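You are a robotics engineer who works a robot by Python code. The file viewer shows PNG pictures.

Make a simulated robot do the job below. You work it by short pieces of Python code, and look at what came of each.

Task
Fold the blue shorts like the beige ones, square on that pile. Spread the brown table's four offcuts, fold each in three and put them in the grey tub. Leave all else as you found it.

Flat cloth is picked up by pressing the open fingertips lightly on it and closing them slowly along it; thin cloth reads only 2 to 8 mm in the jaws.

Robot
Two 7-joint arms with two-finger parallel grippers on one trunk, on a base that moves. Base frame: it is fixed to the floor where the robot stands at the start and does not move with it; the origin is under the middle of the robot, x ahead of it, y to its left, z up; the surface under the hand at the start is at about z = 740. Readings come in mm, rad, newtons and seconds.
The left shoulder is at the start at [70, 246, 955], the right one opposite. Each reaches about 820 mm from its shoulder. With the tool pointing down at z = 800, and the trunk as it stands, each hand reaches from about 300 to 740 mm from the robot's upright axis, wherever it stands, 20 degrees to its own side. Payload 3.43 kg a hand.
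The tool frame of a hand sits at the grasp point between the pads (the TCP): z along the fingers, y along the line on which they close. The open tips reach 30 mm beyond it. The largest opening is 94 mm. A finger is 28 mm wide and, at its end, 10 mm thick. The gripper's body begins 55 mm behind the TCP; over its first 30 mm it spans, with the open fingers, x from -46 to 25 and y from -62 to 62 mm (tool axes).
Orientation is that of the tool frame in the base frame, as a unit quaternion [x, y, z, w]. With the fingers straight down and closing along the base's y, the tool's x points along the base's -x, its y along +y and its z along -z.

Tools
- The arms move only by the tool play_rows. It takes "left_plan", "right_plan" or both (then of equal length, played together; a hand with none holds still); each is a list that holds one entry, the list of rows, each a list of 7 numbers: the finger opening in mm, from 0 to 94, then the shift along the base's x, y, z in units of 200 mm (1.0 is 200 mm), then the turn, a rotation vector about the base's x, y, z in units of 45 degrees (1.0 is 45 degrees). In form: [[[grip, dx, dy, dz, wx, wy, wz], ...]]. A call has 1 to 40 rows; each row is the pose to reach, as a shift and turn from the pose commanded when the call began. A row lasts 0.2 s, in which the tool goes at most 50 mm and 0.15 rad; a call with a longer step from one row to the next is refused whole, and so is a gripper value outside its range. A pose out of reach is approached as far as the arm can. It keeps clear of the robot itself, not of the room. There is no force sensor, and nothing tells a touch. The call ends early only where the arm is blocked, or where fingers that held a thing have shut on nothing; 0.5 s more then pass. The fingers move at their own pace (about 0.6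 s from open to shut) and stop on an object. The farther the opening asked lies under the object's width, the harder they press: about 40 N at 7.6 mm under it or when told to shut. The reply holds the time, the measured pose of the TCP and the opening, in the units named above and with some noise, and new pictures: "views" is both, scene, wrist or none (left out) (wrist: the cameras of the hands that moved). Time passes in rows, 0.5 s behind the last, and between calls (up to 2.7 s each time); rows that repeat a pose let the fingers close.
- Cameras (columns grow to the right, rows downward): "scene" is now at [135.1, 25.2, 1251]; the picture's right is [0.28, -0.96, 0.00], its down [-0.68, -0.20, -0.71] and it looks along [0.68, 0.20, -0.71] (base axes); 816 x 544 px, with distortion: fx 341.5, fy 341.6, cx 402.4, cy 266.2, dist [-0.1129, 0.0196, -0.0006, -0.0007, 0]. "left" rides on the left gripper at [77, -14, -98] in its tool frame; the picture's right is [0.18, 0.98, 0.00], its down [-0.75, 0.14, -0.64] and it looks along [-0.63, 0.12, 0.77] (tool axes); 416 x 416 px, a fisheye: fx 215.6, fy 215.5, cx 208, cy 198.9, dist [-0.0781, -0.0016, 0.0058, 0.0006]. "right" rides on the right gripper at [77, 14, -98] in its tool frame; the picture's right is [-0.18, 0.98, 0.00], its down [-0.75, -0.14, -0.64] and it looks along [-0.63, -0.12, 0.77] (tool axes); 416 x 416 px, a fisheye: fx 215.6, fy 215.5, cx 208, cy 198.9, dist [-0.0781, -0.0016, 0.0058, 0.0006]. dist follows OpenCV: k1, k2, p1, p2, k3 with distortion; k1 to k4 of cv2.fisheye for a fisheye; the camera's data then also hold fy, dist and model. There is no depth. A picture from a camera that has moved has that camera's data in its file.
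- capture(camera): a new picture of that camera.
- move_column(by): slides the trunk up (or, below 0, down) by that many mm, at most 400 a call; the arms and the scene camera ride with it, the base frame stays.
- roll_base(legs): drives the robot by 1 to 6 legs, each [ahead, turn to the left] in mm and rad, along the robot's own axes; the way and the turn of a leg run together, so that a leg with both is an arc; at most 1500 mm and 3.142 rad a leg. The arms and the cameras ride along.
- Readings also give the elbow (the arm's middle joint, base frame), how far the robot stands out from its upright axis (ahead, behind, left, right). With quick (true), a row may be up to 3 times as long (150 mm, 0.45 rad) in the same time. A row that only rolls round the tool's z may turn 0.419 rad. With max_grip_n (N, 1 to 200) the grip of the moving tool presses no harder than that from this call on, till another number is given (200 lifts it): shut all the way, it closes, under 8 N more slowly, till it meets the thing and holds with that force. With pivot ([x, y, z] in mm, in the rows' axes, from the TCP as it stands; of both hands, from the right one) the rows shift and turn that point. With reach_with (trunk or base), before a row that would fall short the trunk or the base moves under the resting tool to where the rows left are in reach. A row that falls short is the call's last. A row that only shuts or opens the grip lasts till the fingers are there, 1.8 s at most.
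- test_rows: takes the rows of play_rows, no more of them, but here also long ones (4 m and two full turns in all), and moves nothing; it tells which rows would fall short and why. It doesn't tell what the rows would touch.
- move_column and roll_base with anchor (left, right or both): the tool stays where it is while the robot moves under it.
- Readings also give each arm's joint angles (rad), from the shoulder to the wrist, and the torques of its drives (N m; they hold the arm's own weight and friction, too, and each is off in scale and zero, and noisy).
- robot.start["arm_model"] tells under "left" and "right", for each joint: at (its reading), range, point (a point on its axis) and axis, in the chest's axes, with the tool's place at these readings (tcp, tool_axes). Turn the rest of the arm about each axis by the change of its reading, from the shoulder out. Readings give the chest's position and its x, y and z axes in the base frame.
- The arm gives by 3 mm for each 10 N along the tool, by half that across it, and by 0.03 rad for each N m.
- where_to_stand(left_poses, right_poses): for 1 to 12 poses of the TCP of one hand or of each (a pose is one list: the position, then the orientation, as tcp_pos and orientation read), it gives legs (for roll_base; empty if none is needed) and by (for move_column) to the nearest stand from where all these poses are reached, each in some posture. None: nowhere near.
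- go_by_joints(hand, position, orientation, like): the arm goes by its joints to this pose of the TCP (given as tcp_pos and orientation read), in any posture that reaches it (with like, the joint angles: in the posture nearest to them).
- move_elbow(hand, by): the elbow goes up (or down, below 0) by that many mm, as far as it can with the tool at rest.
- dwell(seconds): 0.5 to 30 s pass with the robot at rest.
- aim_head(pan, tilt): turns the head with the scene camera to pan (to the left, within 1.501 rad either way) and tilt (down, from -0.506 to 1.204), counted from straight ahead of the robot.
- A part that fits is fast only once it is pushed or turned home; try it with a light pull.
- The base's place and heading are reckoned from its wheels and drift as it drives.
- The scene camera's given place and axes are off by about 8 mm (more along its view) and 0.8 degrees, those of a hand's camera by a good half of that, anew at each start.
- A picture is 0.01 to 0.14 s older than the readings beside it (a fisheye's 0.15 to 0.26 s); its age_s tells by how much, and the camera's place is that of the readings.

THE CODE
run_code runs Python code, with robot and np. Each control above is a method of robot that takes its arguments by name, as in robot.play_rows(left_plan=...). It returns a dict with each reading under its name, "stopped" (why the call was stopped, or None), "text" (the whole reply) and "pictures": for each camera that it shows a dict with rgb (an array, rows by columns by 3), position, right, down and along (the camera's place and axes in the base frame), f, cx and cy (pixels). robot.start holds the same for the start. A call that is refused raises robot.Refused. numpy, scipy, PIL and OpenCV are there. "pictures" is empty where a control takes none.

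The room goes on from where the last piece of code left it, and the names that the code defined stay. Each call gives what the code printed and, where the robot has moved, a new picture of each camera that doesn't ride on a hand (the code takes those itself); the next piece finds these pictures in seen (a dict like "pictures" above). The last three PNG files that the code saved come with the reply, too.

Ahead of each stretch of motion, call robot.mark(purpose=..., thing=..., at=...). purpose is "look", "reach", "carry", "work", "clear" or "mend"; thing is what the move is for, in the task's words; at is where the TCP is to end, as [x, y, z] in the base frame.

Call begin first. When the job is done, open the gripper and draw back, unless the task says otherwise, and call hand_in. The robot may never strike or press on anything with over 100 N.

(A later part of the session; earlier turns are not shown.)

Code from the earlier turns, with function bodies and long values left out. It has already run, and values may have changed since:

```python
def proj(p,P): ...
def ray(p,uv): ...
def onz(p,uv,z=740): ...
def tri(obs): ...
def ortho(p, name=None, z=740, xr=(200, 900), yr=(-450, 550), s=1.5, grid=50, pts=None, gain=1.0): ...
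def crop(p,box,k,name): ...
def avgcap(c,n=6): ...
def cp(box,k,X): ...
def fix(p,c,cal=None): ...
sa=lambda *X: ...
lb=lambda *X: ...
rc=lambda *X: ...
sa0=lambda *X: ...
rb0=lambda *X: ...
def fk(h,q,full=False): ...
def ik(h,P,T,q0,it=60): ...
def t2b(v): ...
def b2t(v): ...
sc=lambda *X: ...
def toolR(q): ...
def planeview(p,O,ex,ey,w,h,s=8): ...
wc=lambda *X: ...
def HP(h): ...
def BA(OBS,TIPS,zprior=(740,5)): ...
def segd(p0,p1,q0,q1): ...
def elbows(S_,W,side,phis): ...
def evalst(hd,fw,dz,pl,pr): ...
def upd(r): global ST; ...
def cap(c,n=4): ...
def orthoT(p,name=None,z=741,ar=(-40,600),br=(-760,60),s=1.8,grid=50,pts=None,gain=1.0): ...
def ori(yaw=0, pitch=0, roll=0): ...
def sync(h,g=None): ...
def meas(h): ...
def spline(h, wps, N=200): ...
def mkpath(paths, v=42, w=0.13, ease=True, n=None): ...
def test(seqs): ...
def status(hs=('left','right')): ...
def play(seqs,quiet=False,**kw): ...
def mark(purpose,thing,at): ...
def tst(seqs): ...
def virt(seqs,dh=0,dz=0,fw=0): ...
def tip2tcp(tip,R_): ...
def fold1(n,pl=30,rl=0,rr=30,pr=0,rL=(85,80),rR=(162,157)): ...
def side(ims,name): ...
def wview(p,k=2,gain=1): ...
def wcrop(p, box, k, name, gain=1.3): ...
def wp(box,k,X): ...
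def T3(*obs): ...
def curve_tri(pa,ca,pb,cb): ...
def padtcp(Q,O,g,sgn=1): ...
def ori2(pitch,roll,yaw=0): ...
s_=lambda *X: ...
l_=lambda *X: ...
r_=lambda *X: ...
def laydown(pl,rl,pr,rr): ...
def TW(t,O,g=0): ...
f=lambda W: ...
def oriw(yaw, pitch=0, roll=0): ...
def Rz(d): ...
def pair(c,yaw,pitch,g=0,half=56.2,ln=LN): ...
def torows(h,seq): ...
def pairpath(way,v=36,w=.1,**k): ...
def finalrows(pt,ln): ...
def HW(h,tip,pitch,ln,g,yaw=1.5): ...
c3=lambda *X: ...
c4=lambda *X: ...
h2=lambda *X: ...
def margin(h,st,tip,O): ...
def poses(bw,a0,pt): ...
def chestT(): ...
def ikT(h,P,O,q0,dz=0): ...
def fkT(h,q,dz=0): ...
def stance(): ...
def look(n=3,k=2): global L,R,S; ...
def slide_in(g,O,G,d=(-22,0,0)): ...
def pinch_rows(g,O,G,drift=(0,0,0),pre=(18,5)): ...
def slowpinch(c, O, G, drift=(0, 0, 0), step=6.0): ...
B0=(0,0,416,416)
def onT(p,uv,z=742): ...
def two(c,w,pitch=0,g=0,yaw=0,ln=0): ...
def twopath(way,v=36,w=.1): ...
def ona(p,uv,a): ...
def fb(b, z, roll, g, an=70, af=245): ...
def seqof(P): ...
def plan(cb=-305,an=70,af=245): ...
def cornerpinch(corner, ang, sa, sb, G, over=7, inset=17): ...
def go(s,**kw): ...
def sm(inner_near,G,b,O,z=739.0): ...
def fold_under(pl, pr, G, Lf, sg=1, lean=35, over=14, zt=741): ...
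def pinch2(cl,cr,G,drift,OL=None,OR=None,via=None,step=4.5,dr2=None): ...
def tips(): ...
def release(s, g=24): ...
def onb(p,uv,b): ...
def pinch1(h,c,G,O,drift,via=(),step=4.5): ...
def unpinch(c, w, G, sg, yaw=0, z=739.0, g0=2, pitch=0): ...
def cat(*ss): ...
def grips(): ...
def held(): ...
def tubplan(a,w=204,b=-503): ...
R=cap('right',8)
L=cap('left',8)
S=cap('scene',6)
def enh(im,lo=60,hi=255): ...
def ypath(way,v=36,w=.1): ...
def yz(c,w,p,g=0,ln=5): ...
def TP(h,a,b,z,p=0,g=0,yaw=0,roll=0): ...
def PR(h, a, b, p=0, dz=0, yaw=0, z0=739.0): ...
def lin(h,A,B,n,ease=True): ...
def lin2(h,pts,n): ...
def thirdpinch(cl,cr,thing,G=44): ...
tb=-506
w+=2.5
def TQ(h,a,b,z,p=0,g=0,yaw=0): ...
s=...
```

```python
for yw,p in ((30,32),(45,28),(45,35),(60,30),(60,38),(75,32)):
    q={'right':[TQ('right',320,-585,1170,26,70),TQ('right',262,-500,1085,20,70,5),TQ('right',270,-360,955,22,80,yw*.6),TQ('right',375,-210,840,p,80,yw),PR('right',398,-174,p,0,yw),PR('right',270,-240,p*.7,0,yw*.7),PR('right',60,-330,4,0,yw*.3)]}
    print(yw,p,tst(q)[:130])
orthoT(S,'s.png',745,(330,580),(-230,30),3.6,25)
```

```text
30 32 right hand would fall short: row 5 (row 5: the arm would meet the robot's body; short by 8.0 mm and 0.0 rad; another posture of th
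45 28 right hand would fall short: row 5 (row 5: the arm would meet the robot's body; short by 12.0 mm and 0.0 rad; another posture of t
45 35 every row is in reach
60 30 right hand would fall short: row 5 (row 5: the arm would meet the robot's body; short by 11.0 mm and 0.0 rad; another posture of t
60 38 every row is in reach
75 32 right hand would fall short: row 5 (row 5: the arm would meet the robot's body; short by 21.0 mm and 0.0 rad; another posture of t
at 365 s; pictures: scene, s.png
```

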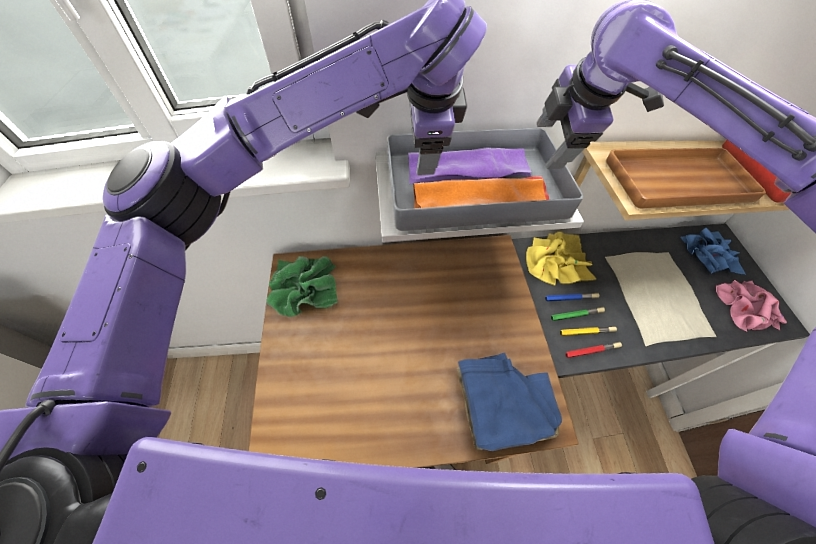

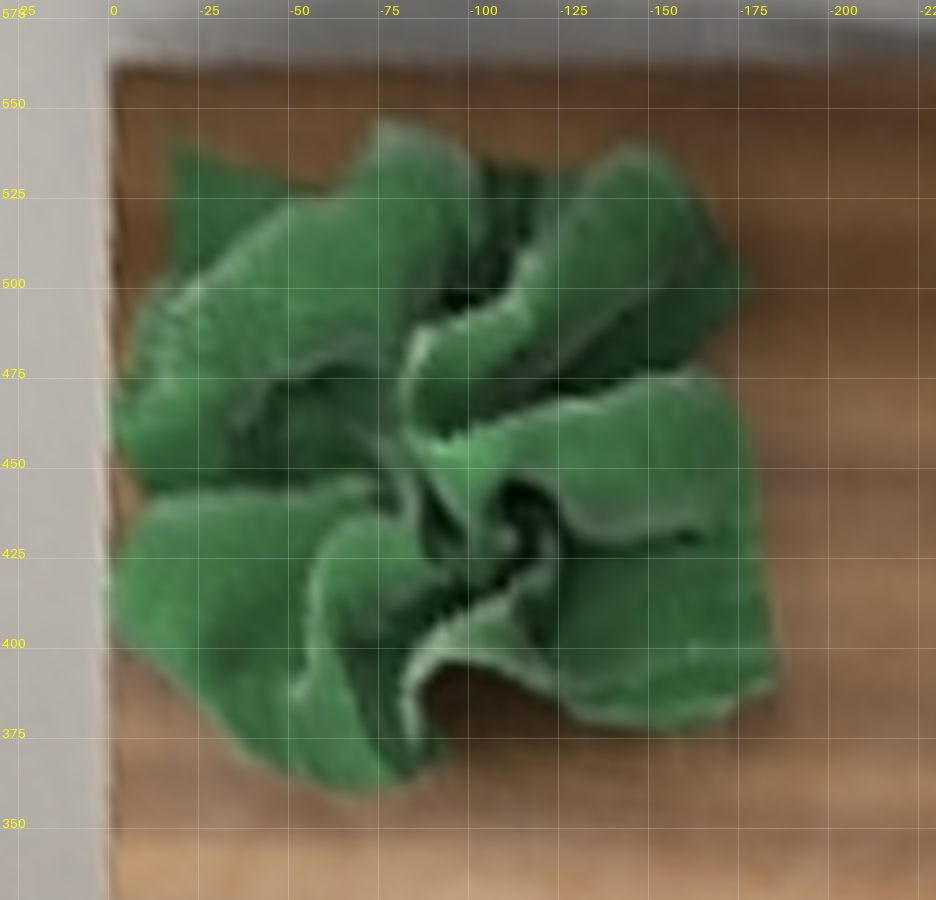

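```python
s=mkpath({'left':[TQ('left',320,-368,1170,26,70),TQ('left',272,-270,1085,18,70),TQ('left',320,-130,960,14,80),TQ('left',440,-45,860,20,80)],
          'right':[TQ('right',320,-585,1170,26,70),TQ('right',262,-500,1085,20,70,5),TQ('right',268,-360,950,24,80,28),TQ('right',365,-205,815,37,80,48)]},v=44)
go(s)
look(5)
side([orthoT(L,None,744,(330,580),(-230,30),3.4,25,gain=1.2),orthoT(R,None,744,(330,580),(-230,30),3.4,25,gain=1.3)],'o.png')
```

```text
["left joints allow a turn about the tool's z of: [5.236, -1.222]", "right joints allow a turn about the tool's z of: [4.363, -3.142]"]
left at [429.5 -44.8 888.1] err [-0.2  0.2 -0.1] rot err [-0.2  0.1  0.1] grip 79.5 elbow [ 112.  163. 1143.] q [0.878, 1.15, 1.948, 1.784, 0.611, 1.332, 2.056]
right at [ 352.6 -218.3  838.6] err [-0.3  0.1 -0.4] rot err [-0.   0.   0.1] grip 79.9 elbow [ 153. -579. 1137.] q [1.297, 0.028, 1.187, 1.337, -2.047, -0.67, -0.681]
at 369 s; pictures: scene, a.png, o.png
```

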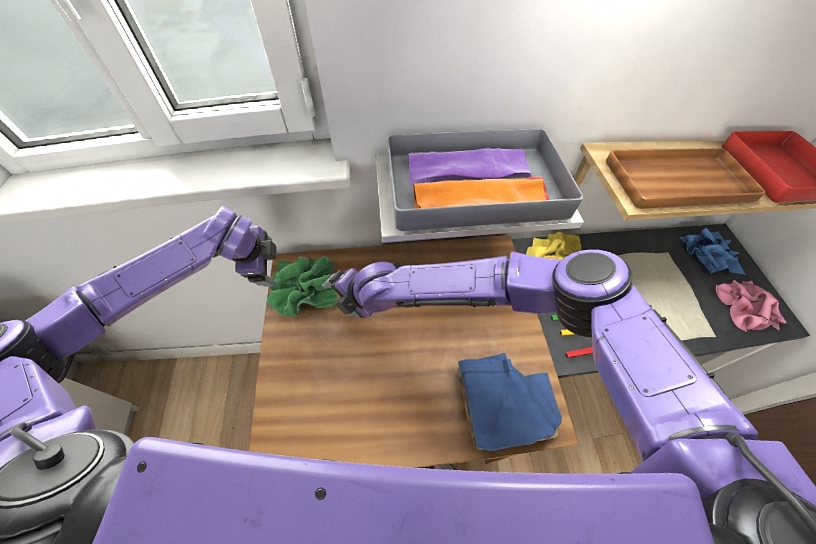

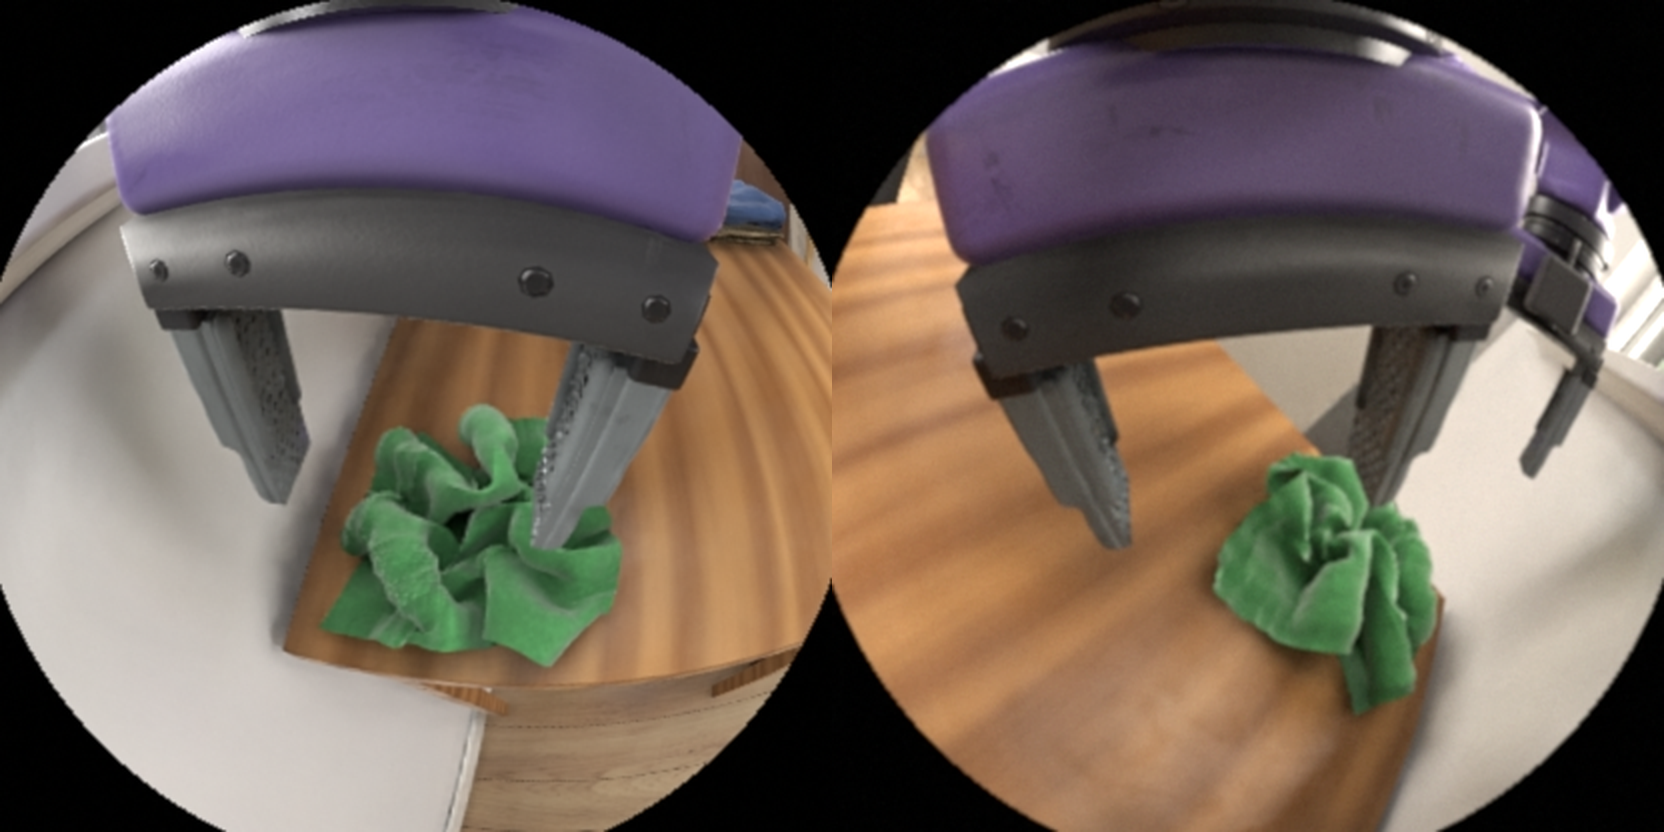

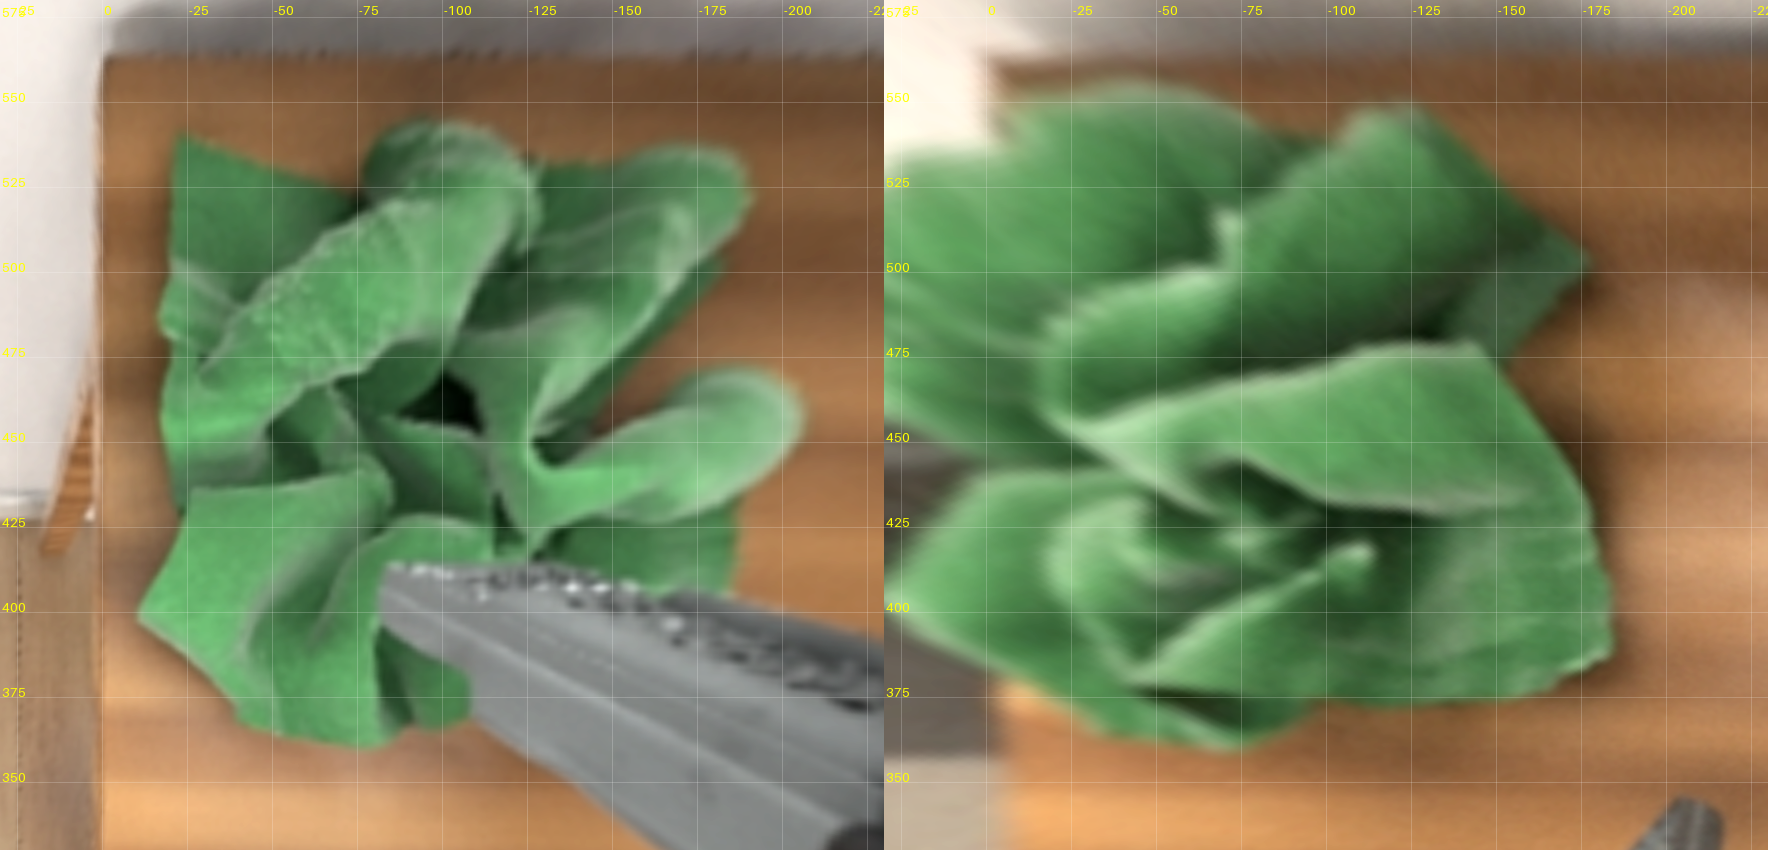

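```python
print(T3((L,wp(B0,2,(549,667))),(R,wp(B0,2,(1352-832,457)))))
enh(wcrop(L,(215,250,325,345),9,None,1.1)).save('b.png');enh(wcrop(R,(180,215,310,365),7,None,1.1)).save('o.png')
enh(crop(S,(260,250,345,325),12,'s.png')).save('s.png')
```

```text
(array([397.1,  -6.7, 765. ]), [0.3, 0.3])
at 369 s; pictures: b.png, o.png, s.png
```

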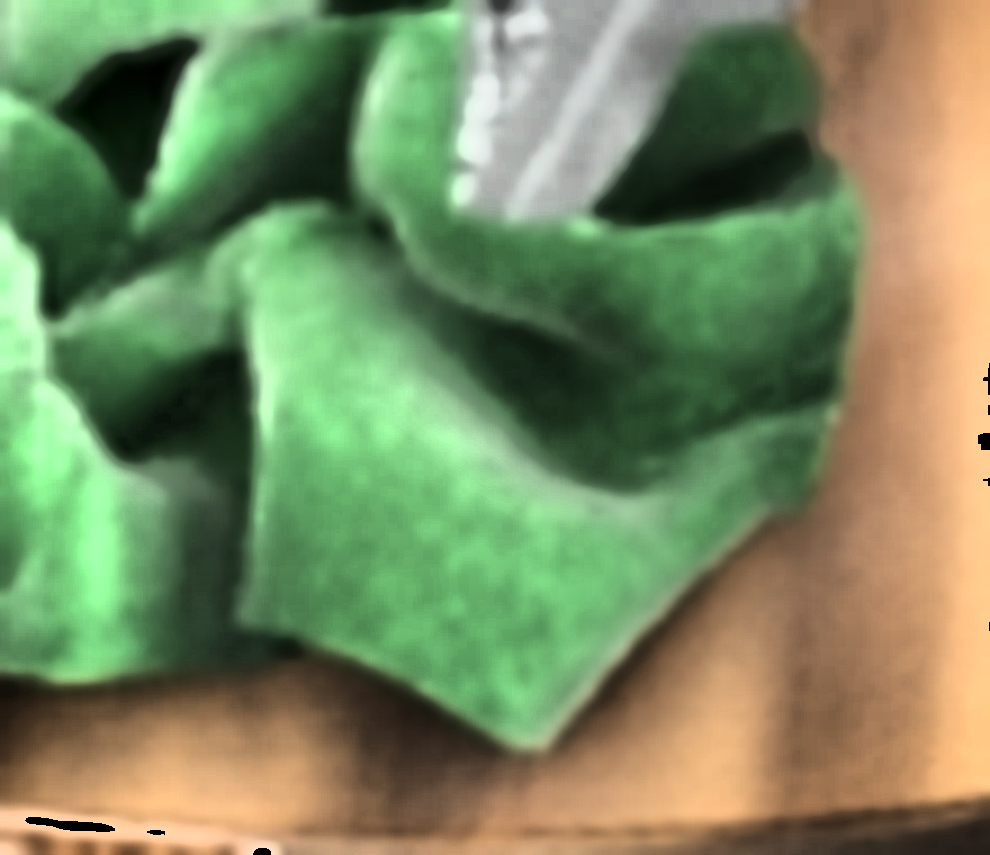

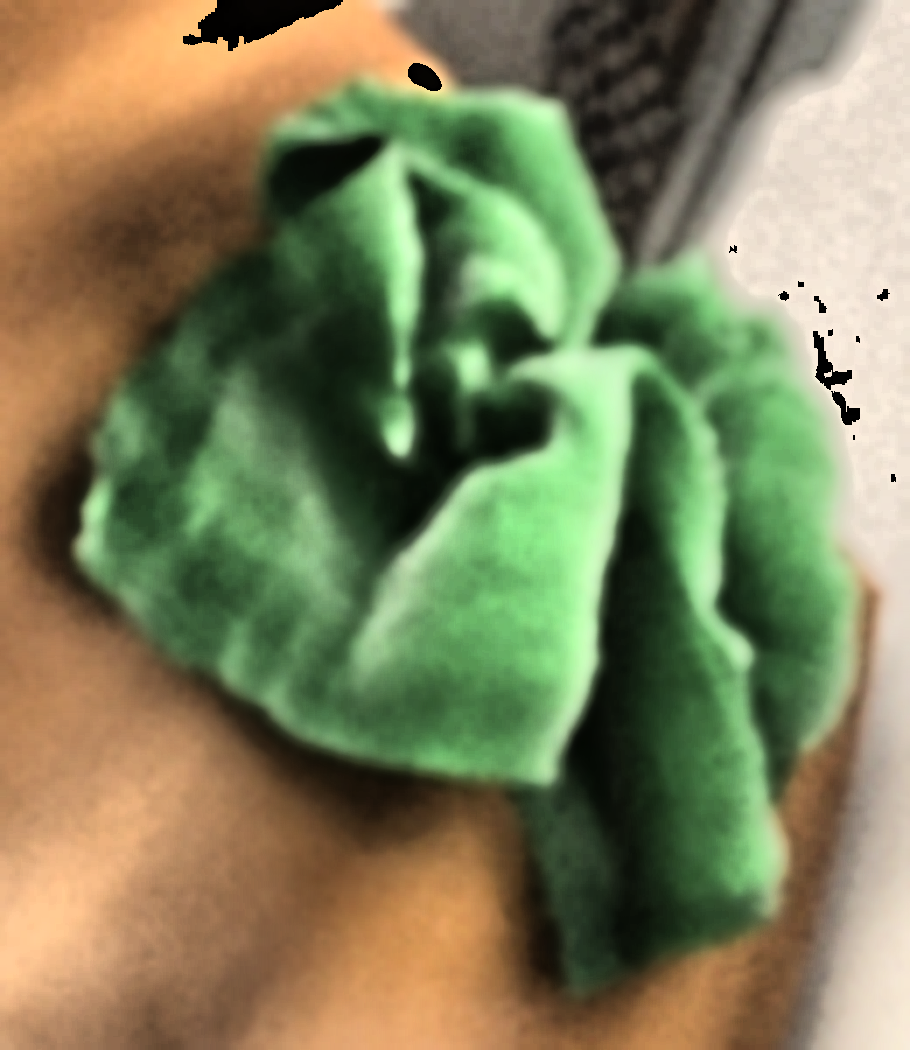

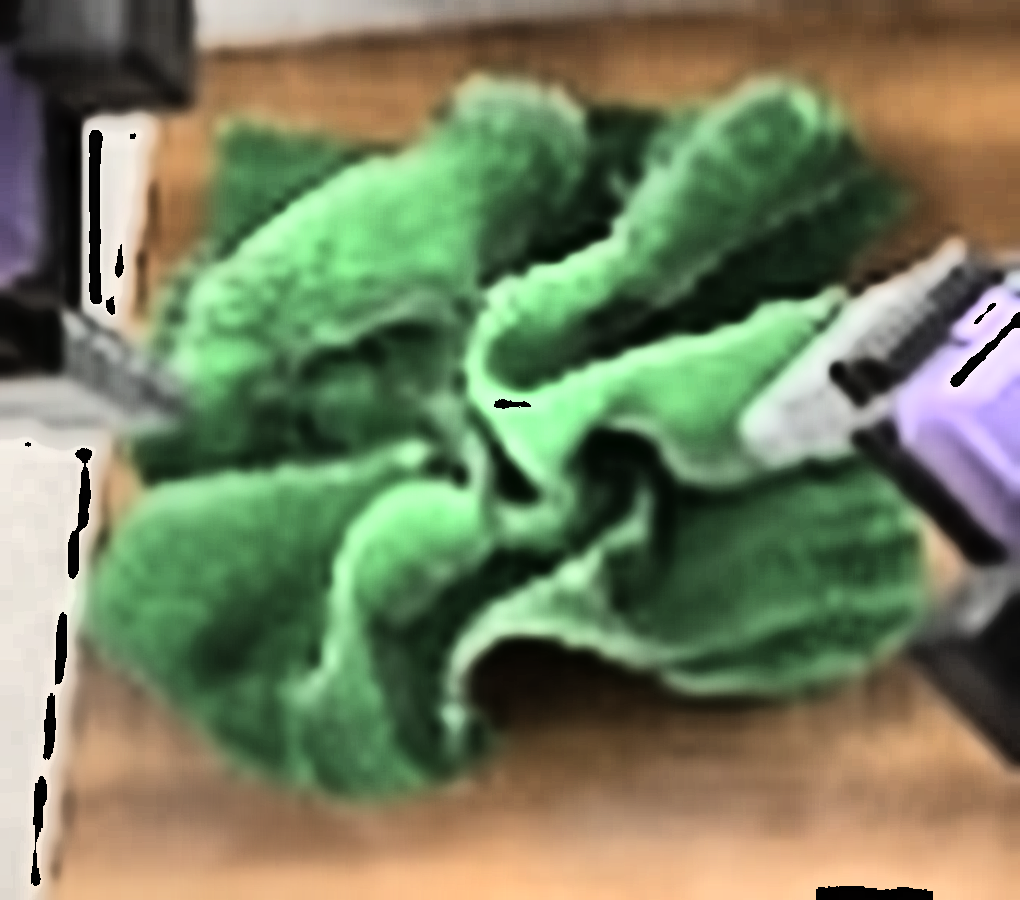

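```python
mark('reach','green offcut',(520,-39,771))
s=mkpath({'left':[TQ('left',505,-38,820,19,20),PR('left',524,-38,19,34),PR('left',523,-39,19,6)],'right':[TQ('right',392,-182,785,37,20,48),PR('right',402,-171,37,22,48),PR('right',402,-171,37,6,48)]},v=26)
s['left']+=[PR('left',523,-39,19,.3)];s['right']+=[PR('right',402,-171,37,.5,48)]
go(s)
look(3)
```

```text
["left joints allow a turn about the tool's z of: [5.061, -1.396]", "right joints allow a turn about the tool's z of: [4.363, -1.745]"]
left at [522.1 -38.9 772.3] err [0.3 0.1 1.7] rot err [-0.2  0.  -0.1] grip 0.0 elbow [ 171.   68. 1082.] q [0.885, 0.712, 1.92, 1.011, 0.738, 1.061, 1.81]
right at [ 395.  -178.7  771.1] err [0.3 0.4 2.2] rot err [0.1 0.1 0.1] grip 0.0 elbow [ 122. -480. 1087.] q [1.077, -0.302, 1.178, 0.665, -1.714, -0.49, -1.248]
at 372 s; pictures: scene, a.png
```

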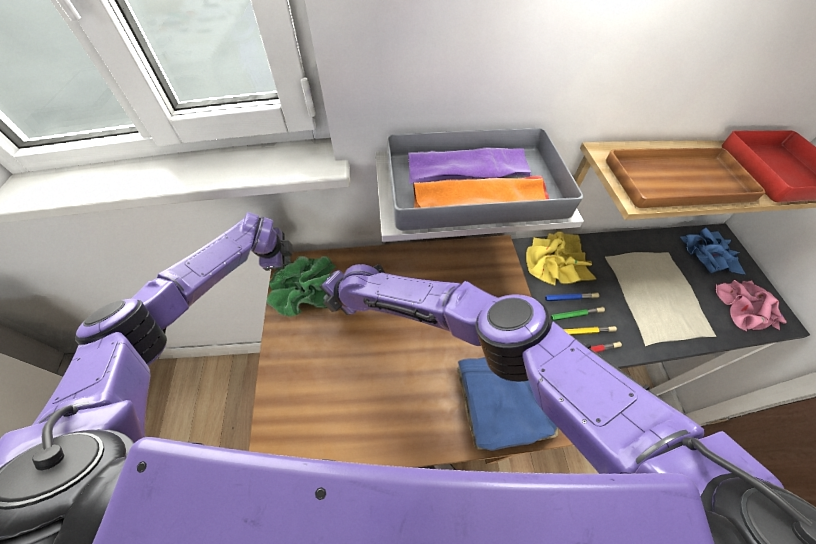

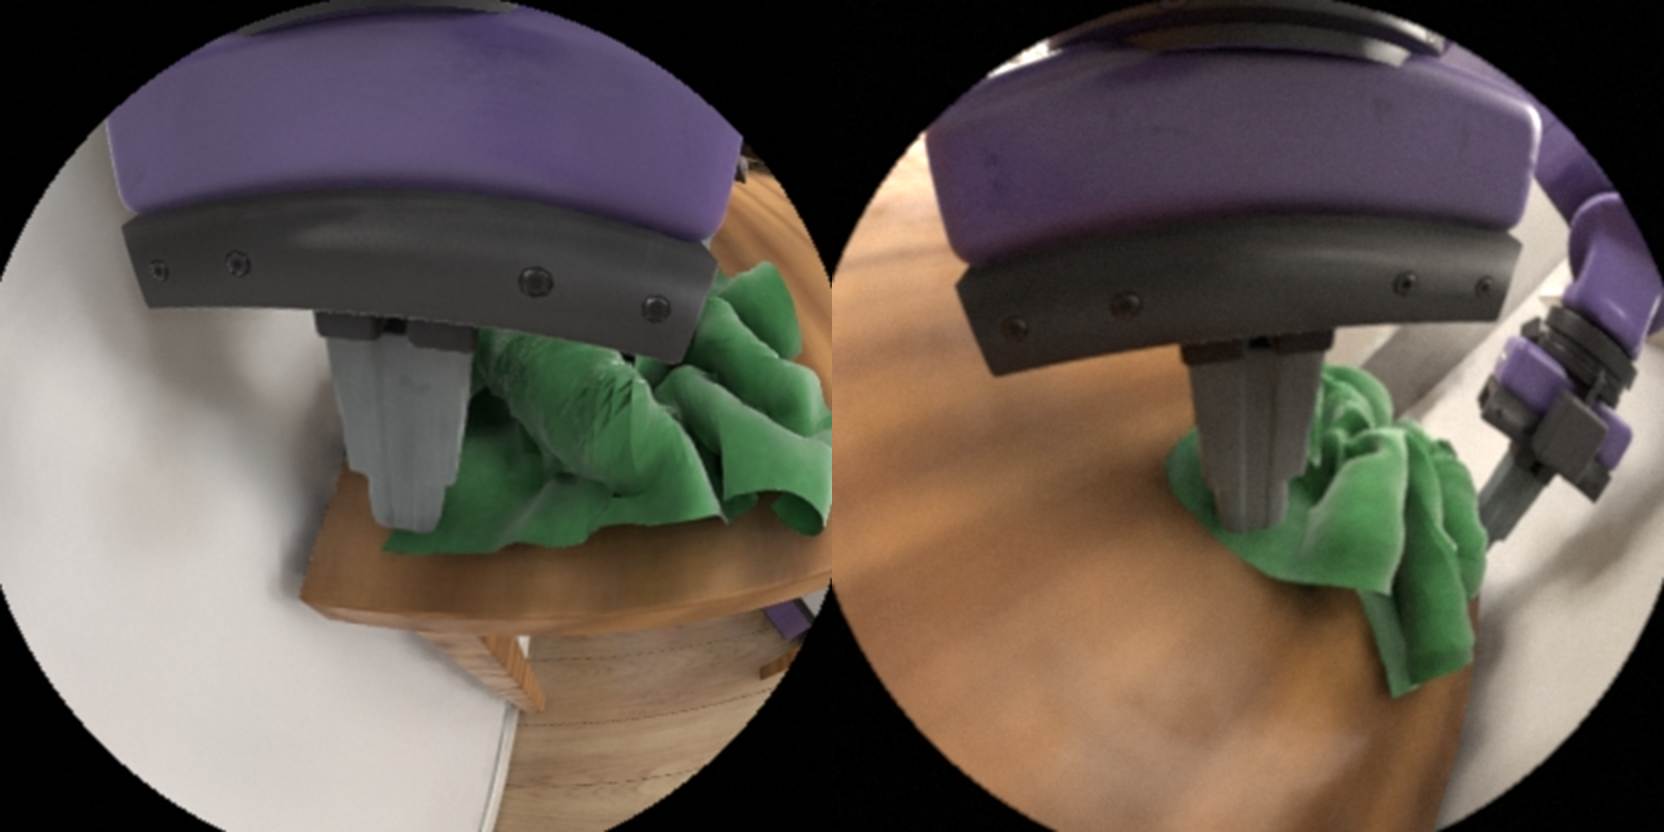

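```python
status()
mark('work','green offcut',(60,-339,771))
pl=[(523,-39,19,.2,0),(523,-39.1,19,.2,0),(455,-85,13,.1,-5),(386,-137,8,0,-10),(318,-190,4,0,-15)]
pr=[(402,-171,37,.4,48),(285,-214,25,.3,41),(210,-252,18,.2,37),(135,-296,11,.2,33),(60,-339,5,.2,30)]
s={'left':lin2('left',pl,19),'right':lin2('right',pr,19)}
go(s)
look(3);orthoT(S,'s.png',744,(0,420),(-480,-60),2.3)
```

```text
left at [522.1 -38.9 772.3] err [0.3 0.1 1.7] rot err [-0.2  0.  -0.1] grip 0.0 elbow [ 171.   68. 1082.] q [0.885, 0.712, 1.92, 1.011, 0.738, 1.061, 1.81]
right at [ 395.  -178.7  771.1] err [0.3 0.4 2.2] rot err [0.1 0.1 0.1] grip 0.0 elbow [ 122. -480. 1087.] q [1.077, -0.302, 1.178, 0.665, -1.714, -0.49, -1.248]
["left joints allow a turn about the tool's z of: [5.585, -1.571]", "right joints allow a turn about the tool's z of: [3.84, -3.491]"]
left at [ 323.  -190.5  771.4] err [1.3 0.5 1.8] rot err [-0.  -0.3  0.2] grip 0.0 elbow [ 151.   87. 1075.] q [0.822, 0.784, 1.728, 1.703, 0.51, 1.452, 2.04]
right at [  65.3 -335.8  772. ] err [1.1 0.8 2.1] rot err [ 0.4 -0.1  0.1] grip 0.0 elbow [ 137. -629. 1119.] q [1.26, 0.188, 0.913, 2.042, -1.955, -1.319, 0.265]
at 376 s; pictures: scene, a.png, s.png
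```

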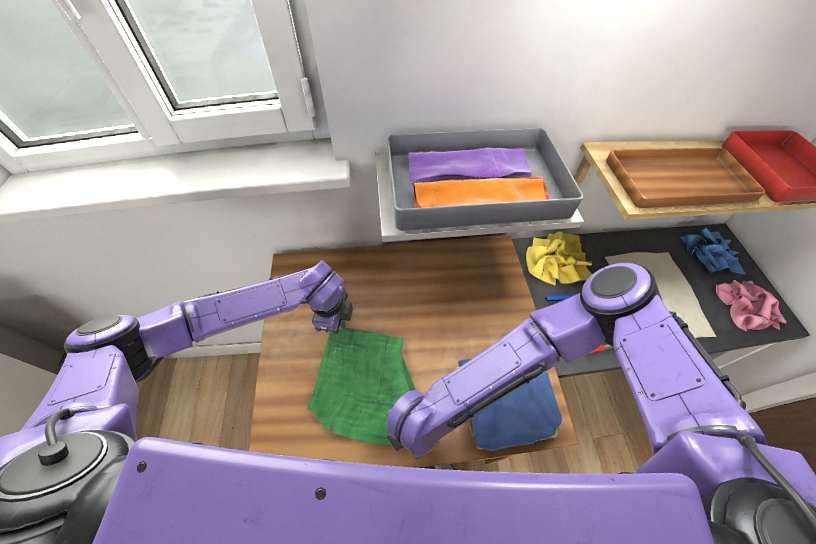

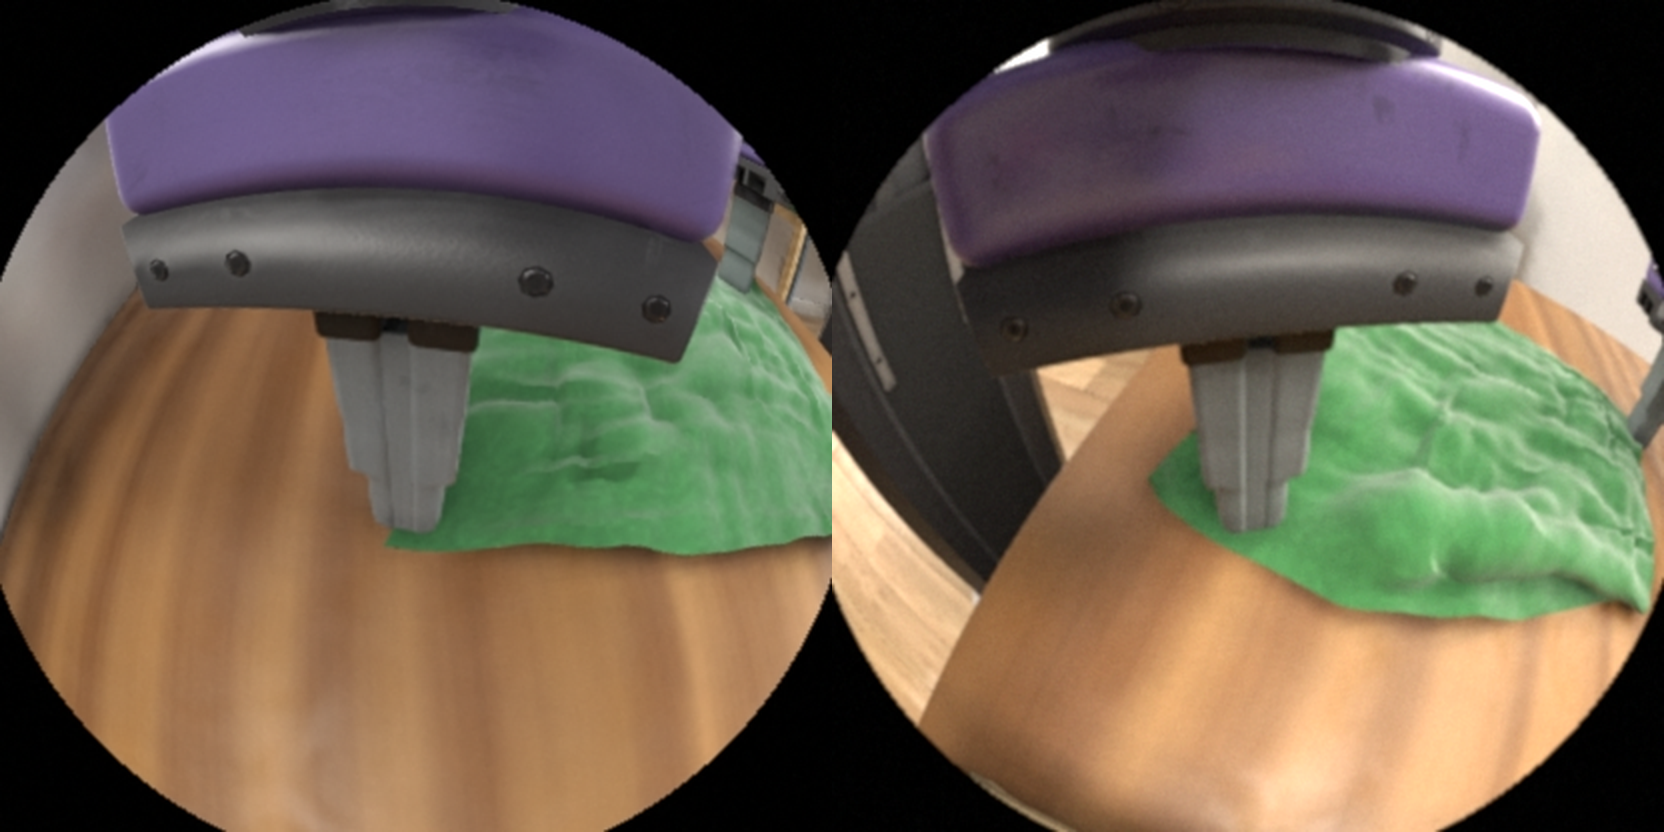

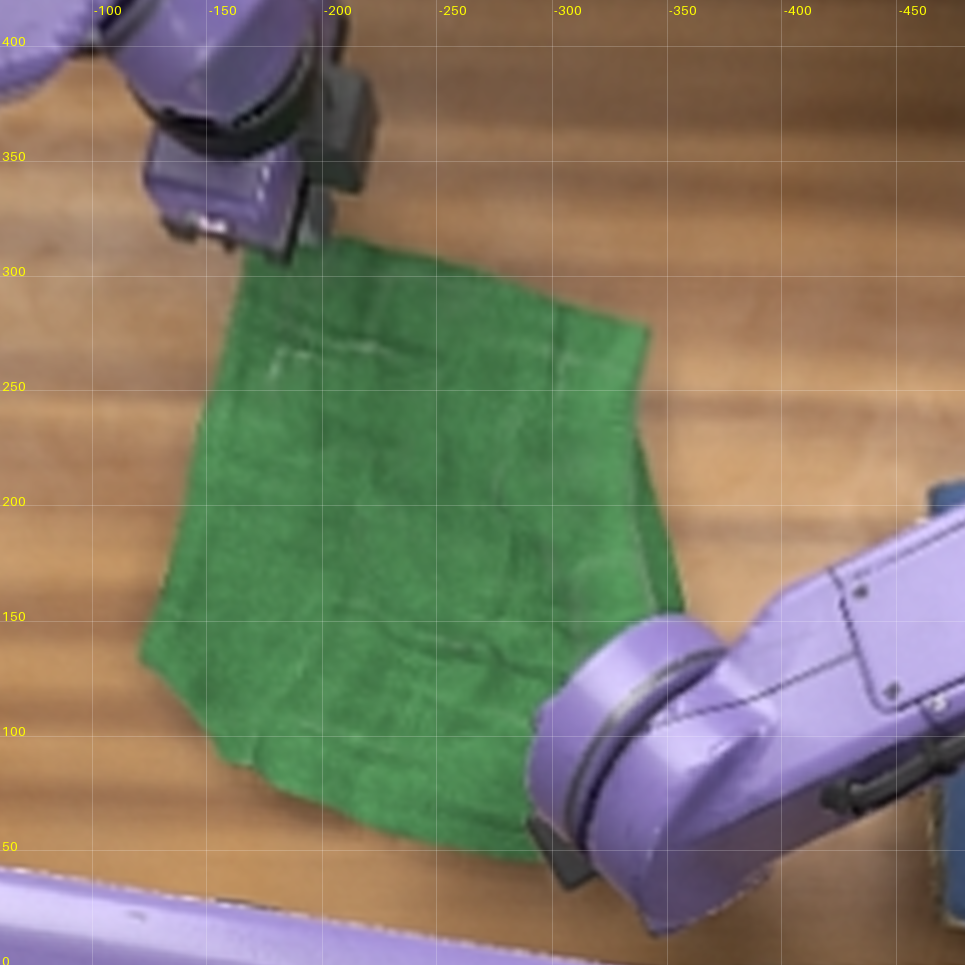

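```python
mark('work','green offcut',(162,-60,771))
P0=np.array([60,-339.]);r0=np.hypot(258,149);a0=np.degrees(np.arctan2(149,258))
ths=np.linspace(0,40,5)
pl=[(*(P0+(r0-1*(t>0))*np.array([np.cos(np.radians(a0+t)),np.sin(np.radians(a0+t))])),4,0,-15+t) for t in ths]
pr=[(60,-339+.01*i,5,.2,30+t*.8) for i,t in enumerate(ths)]
s={'left':lin2('left',pl,11),'right':lin2('right',pr,11)}
go(s)
look(3);orthoT(S,'s.png',744,(-60,360),(-440,-10),2.3)
```

```text
["left joints allow a turn about the tool's z of: [6.109, 0.0]", "right joints allow a turn about the tool's z of: [4.538, -2.967]"]
left at [166.6 -59.6 771.5] err [ 1.5 -1.3  1.9] rot err [-0.3 -0.1  0. ] grip 0.0 elbow [  46.  196. 1143.] q [0.475, 1.342, 1.744, 2.229, 0.333, 1.251, 2.948]
right at [  62.5 -334.7  772. ] err [ 0.2 -0.   2.1] rot err [ 0.1  0.3 -0.1] grip 0.0 elbow [ 147. -620. 1139.] q [1.335, 0.152, 0.859, 2.042, -1.937, -1.183, -0.309]
at 379 s; pictures: scene, a.png, s.png
```

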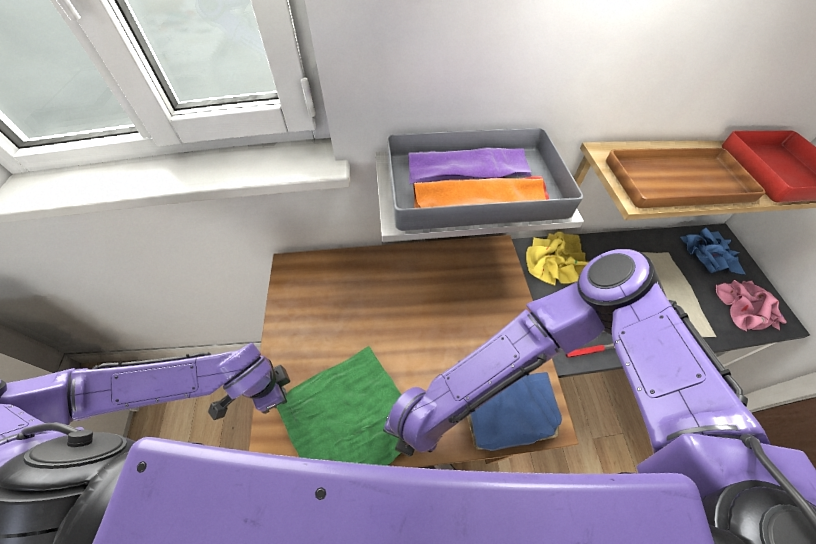

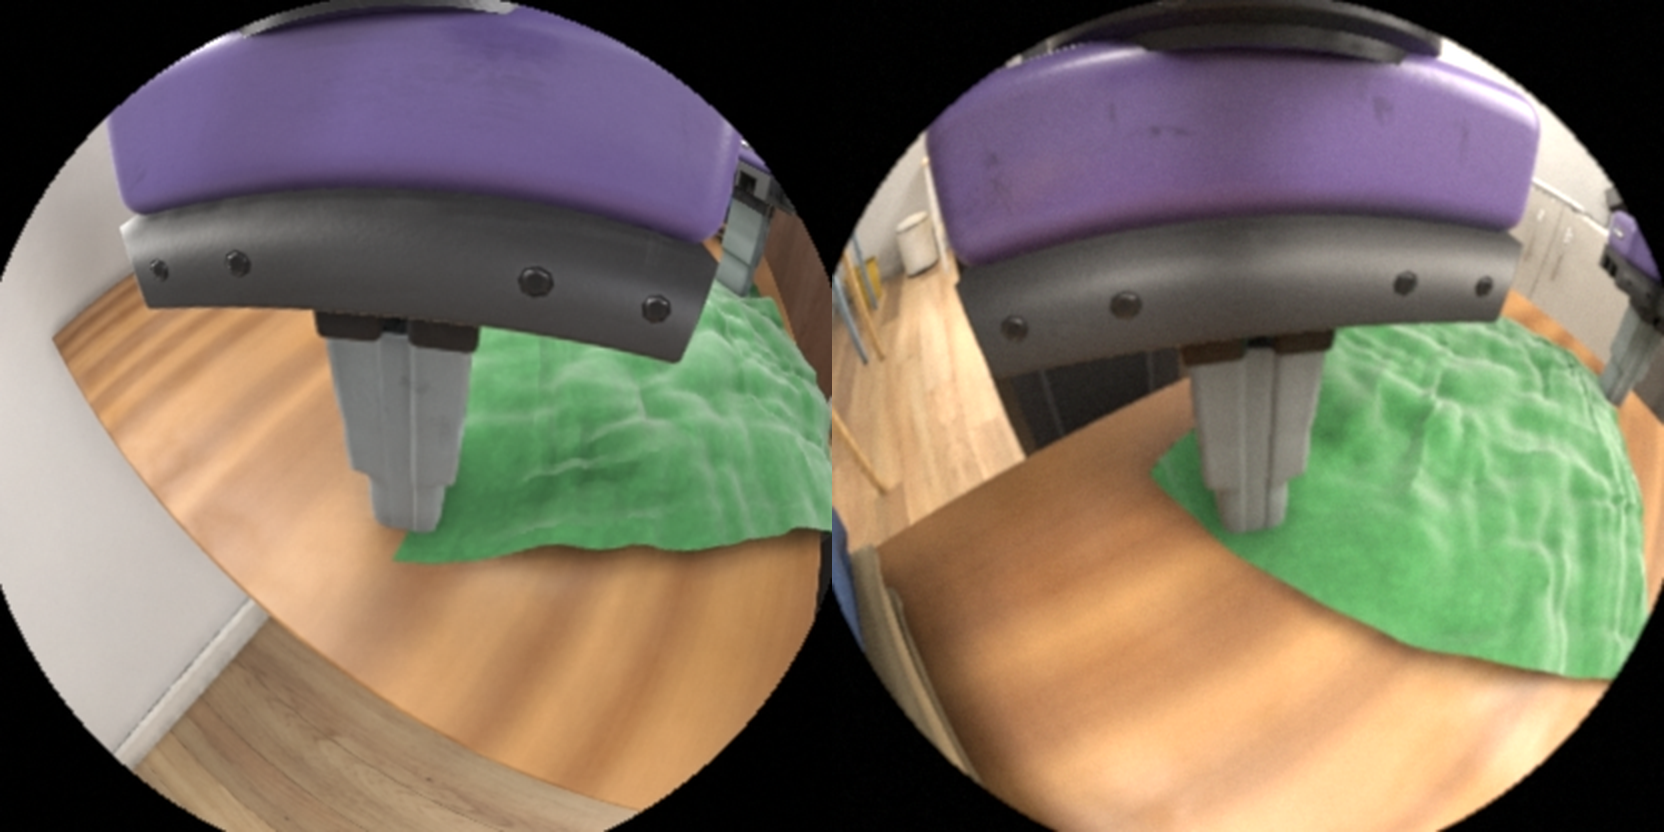

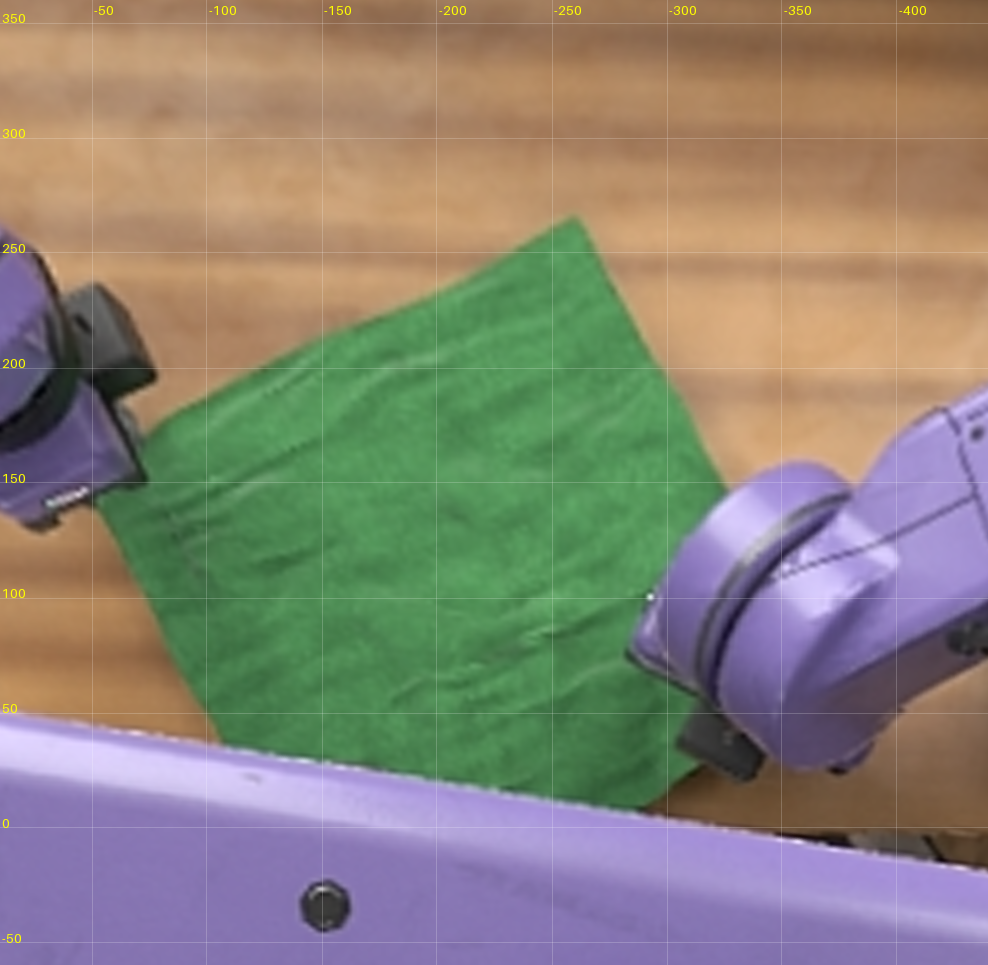

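```python
mark('reach','green offcut',(243,-251,771))
s=mkpath({'right':[PR('right',62,-337,5,22,60),PR('right',150,-295,8,55,42),PR('right',236,-254,10,34,27),PR('right',243,-251,10,6,25)]},v=38)
s['right']+=[PR('right',243,-251,10,.2,25)]
go(s)
pl=[(162,-60,4,0,25),(214,-71,4,0,18),(266,-86,4,0,12)]
pr=[(243,-251,10,.2,25),(276,-270,14,.2,18),(309,-290,18,.2,12)]
mark('work','green offcut',(266,-86,771))
go({'left':lin2('left',pl,8),'right':lin2('right',pr,8)})
look(3);orthoT(S,'s.png',744,(-20,400),(-440,-10),2.3)
```

```text
["right joints allow a turn about the tool's z of: [3.142, -2.793]"]
right at [ 247.1 -249.5  772.6] err [ 0.8 -0.   2.3] rot err [ 0.3 -0.1 -0. ] grip 0.0 elbow [ 151. -547. 1127.] q [1.269, -0.086, 1.073, 1.375, -1.674, -1.145, -0.164]
["left joints allow a turn about the tool's z of: [6.283, -0.873]", "right joints allow a turn about the tool's z of: [3.491, -2.967]"]
left at [269.  -85.8 771.4] err [-0.8 -0.6  1.8] rot err [-0.1  0.1  0.2] grip 0.0 elbow [  89.  162. 1107.] q [0.627, 1.124, 1.826, 1.946, 0.506, 1.356, 2.485]
right at [ 307.3 -289.1  772.8] err [-1.   1.   2.3] rot err [ 0.1  0.  -0.2] grip 0.0 elbow [ 151. -570. 1128.] q [1.278, -0.007, 1.075, 1.337, -1.836, -1.08, 0.024]
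at 383 s; pictures: scene, a.png, s.png
```

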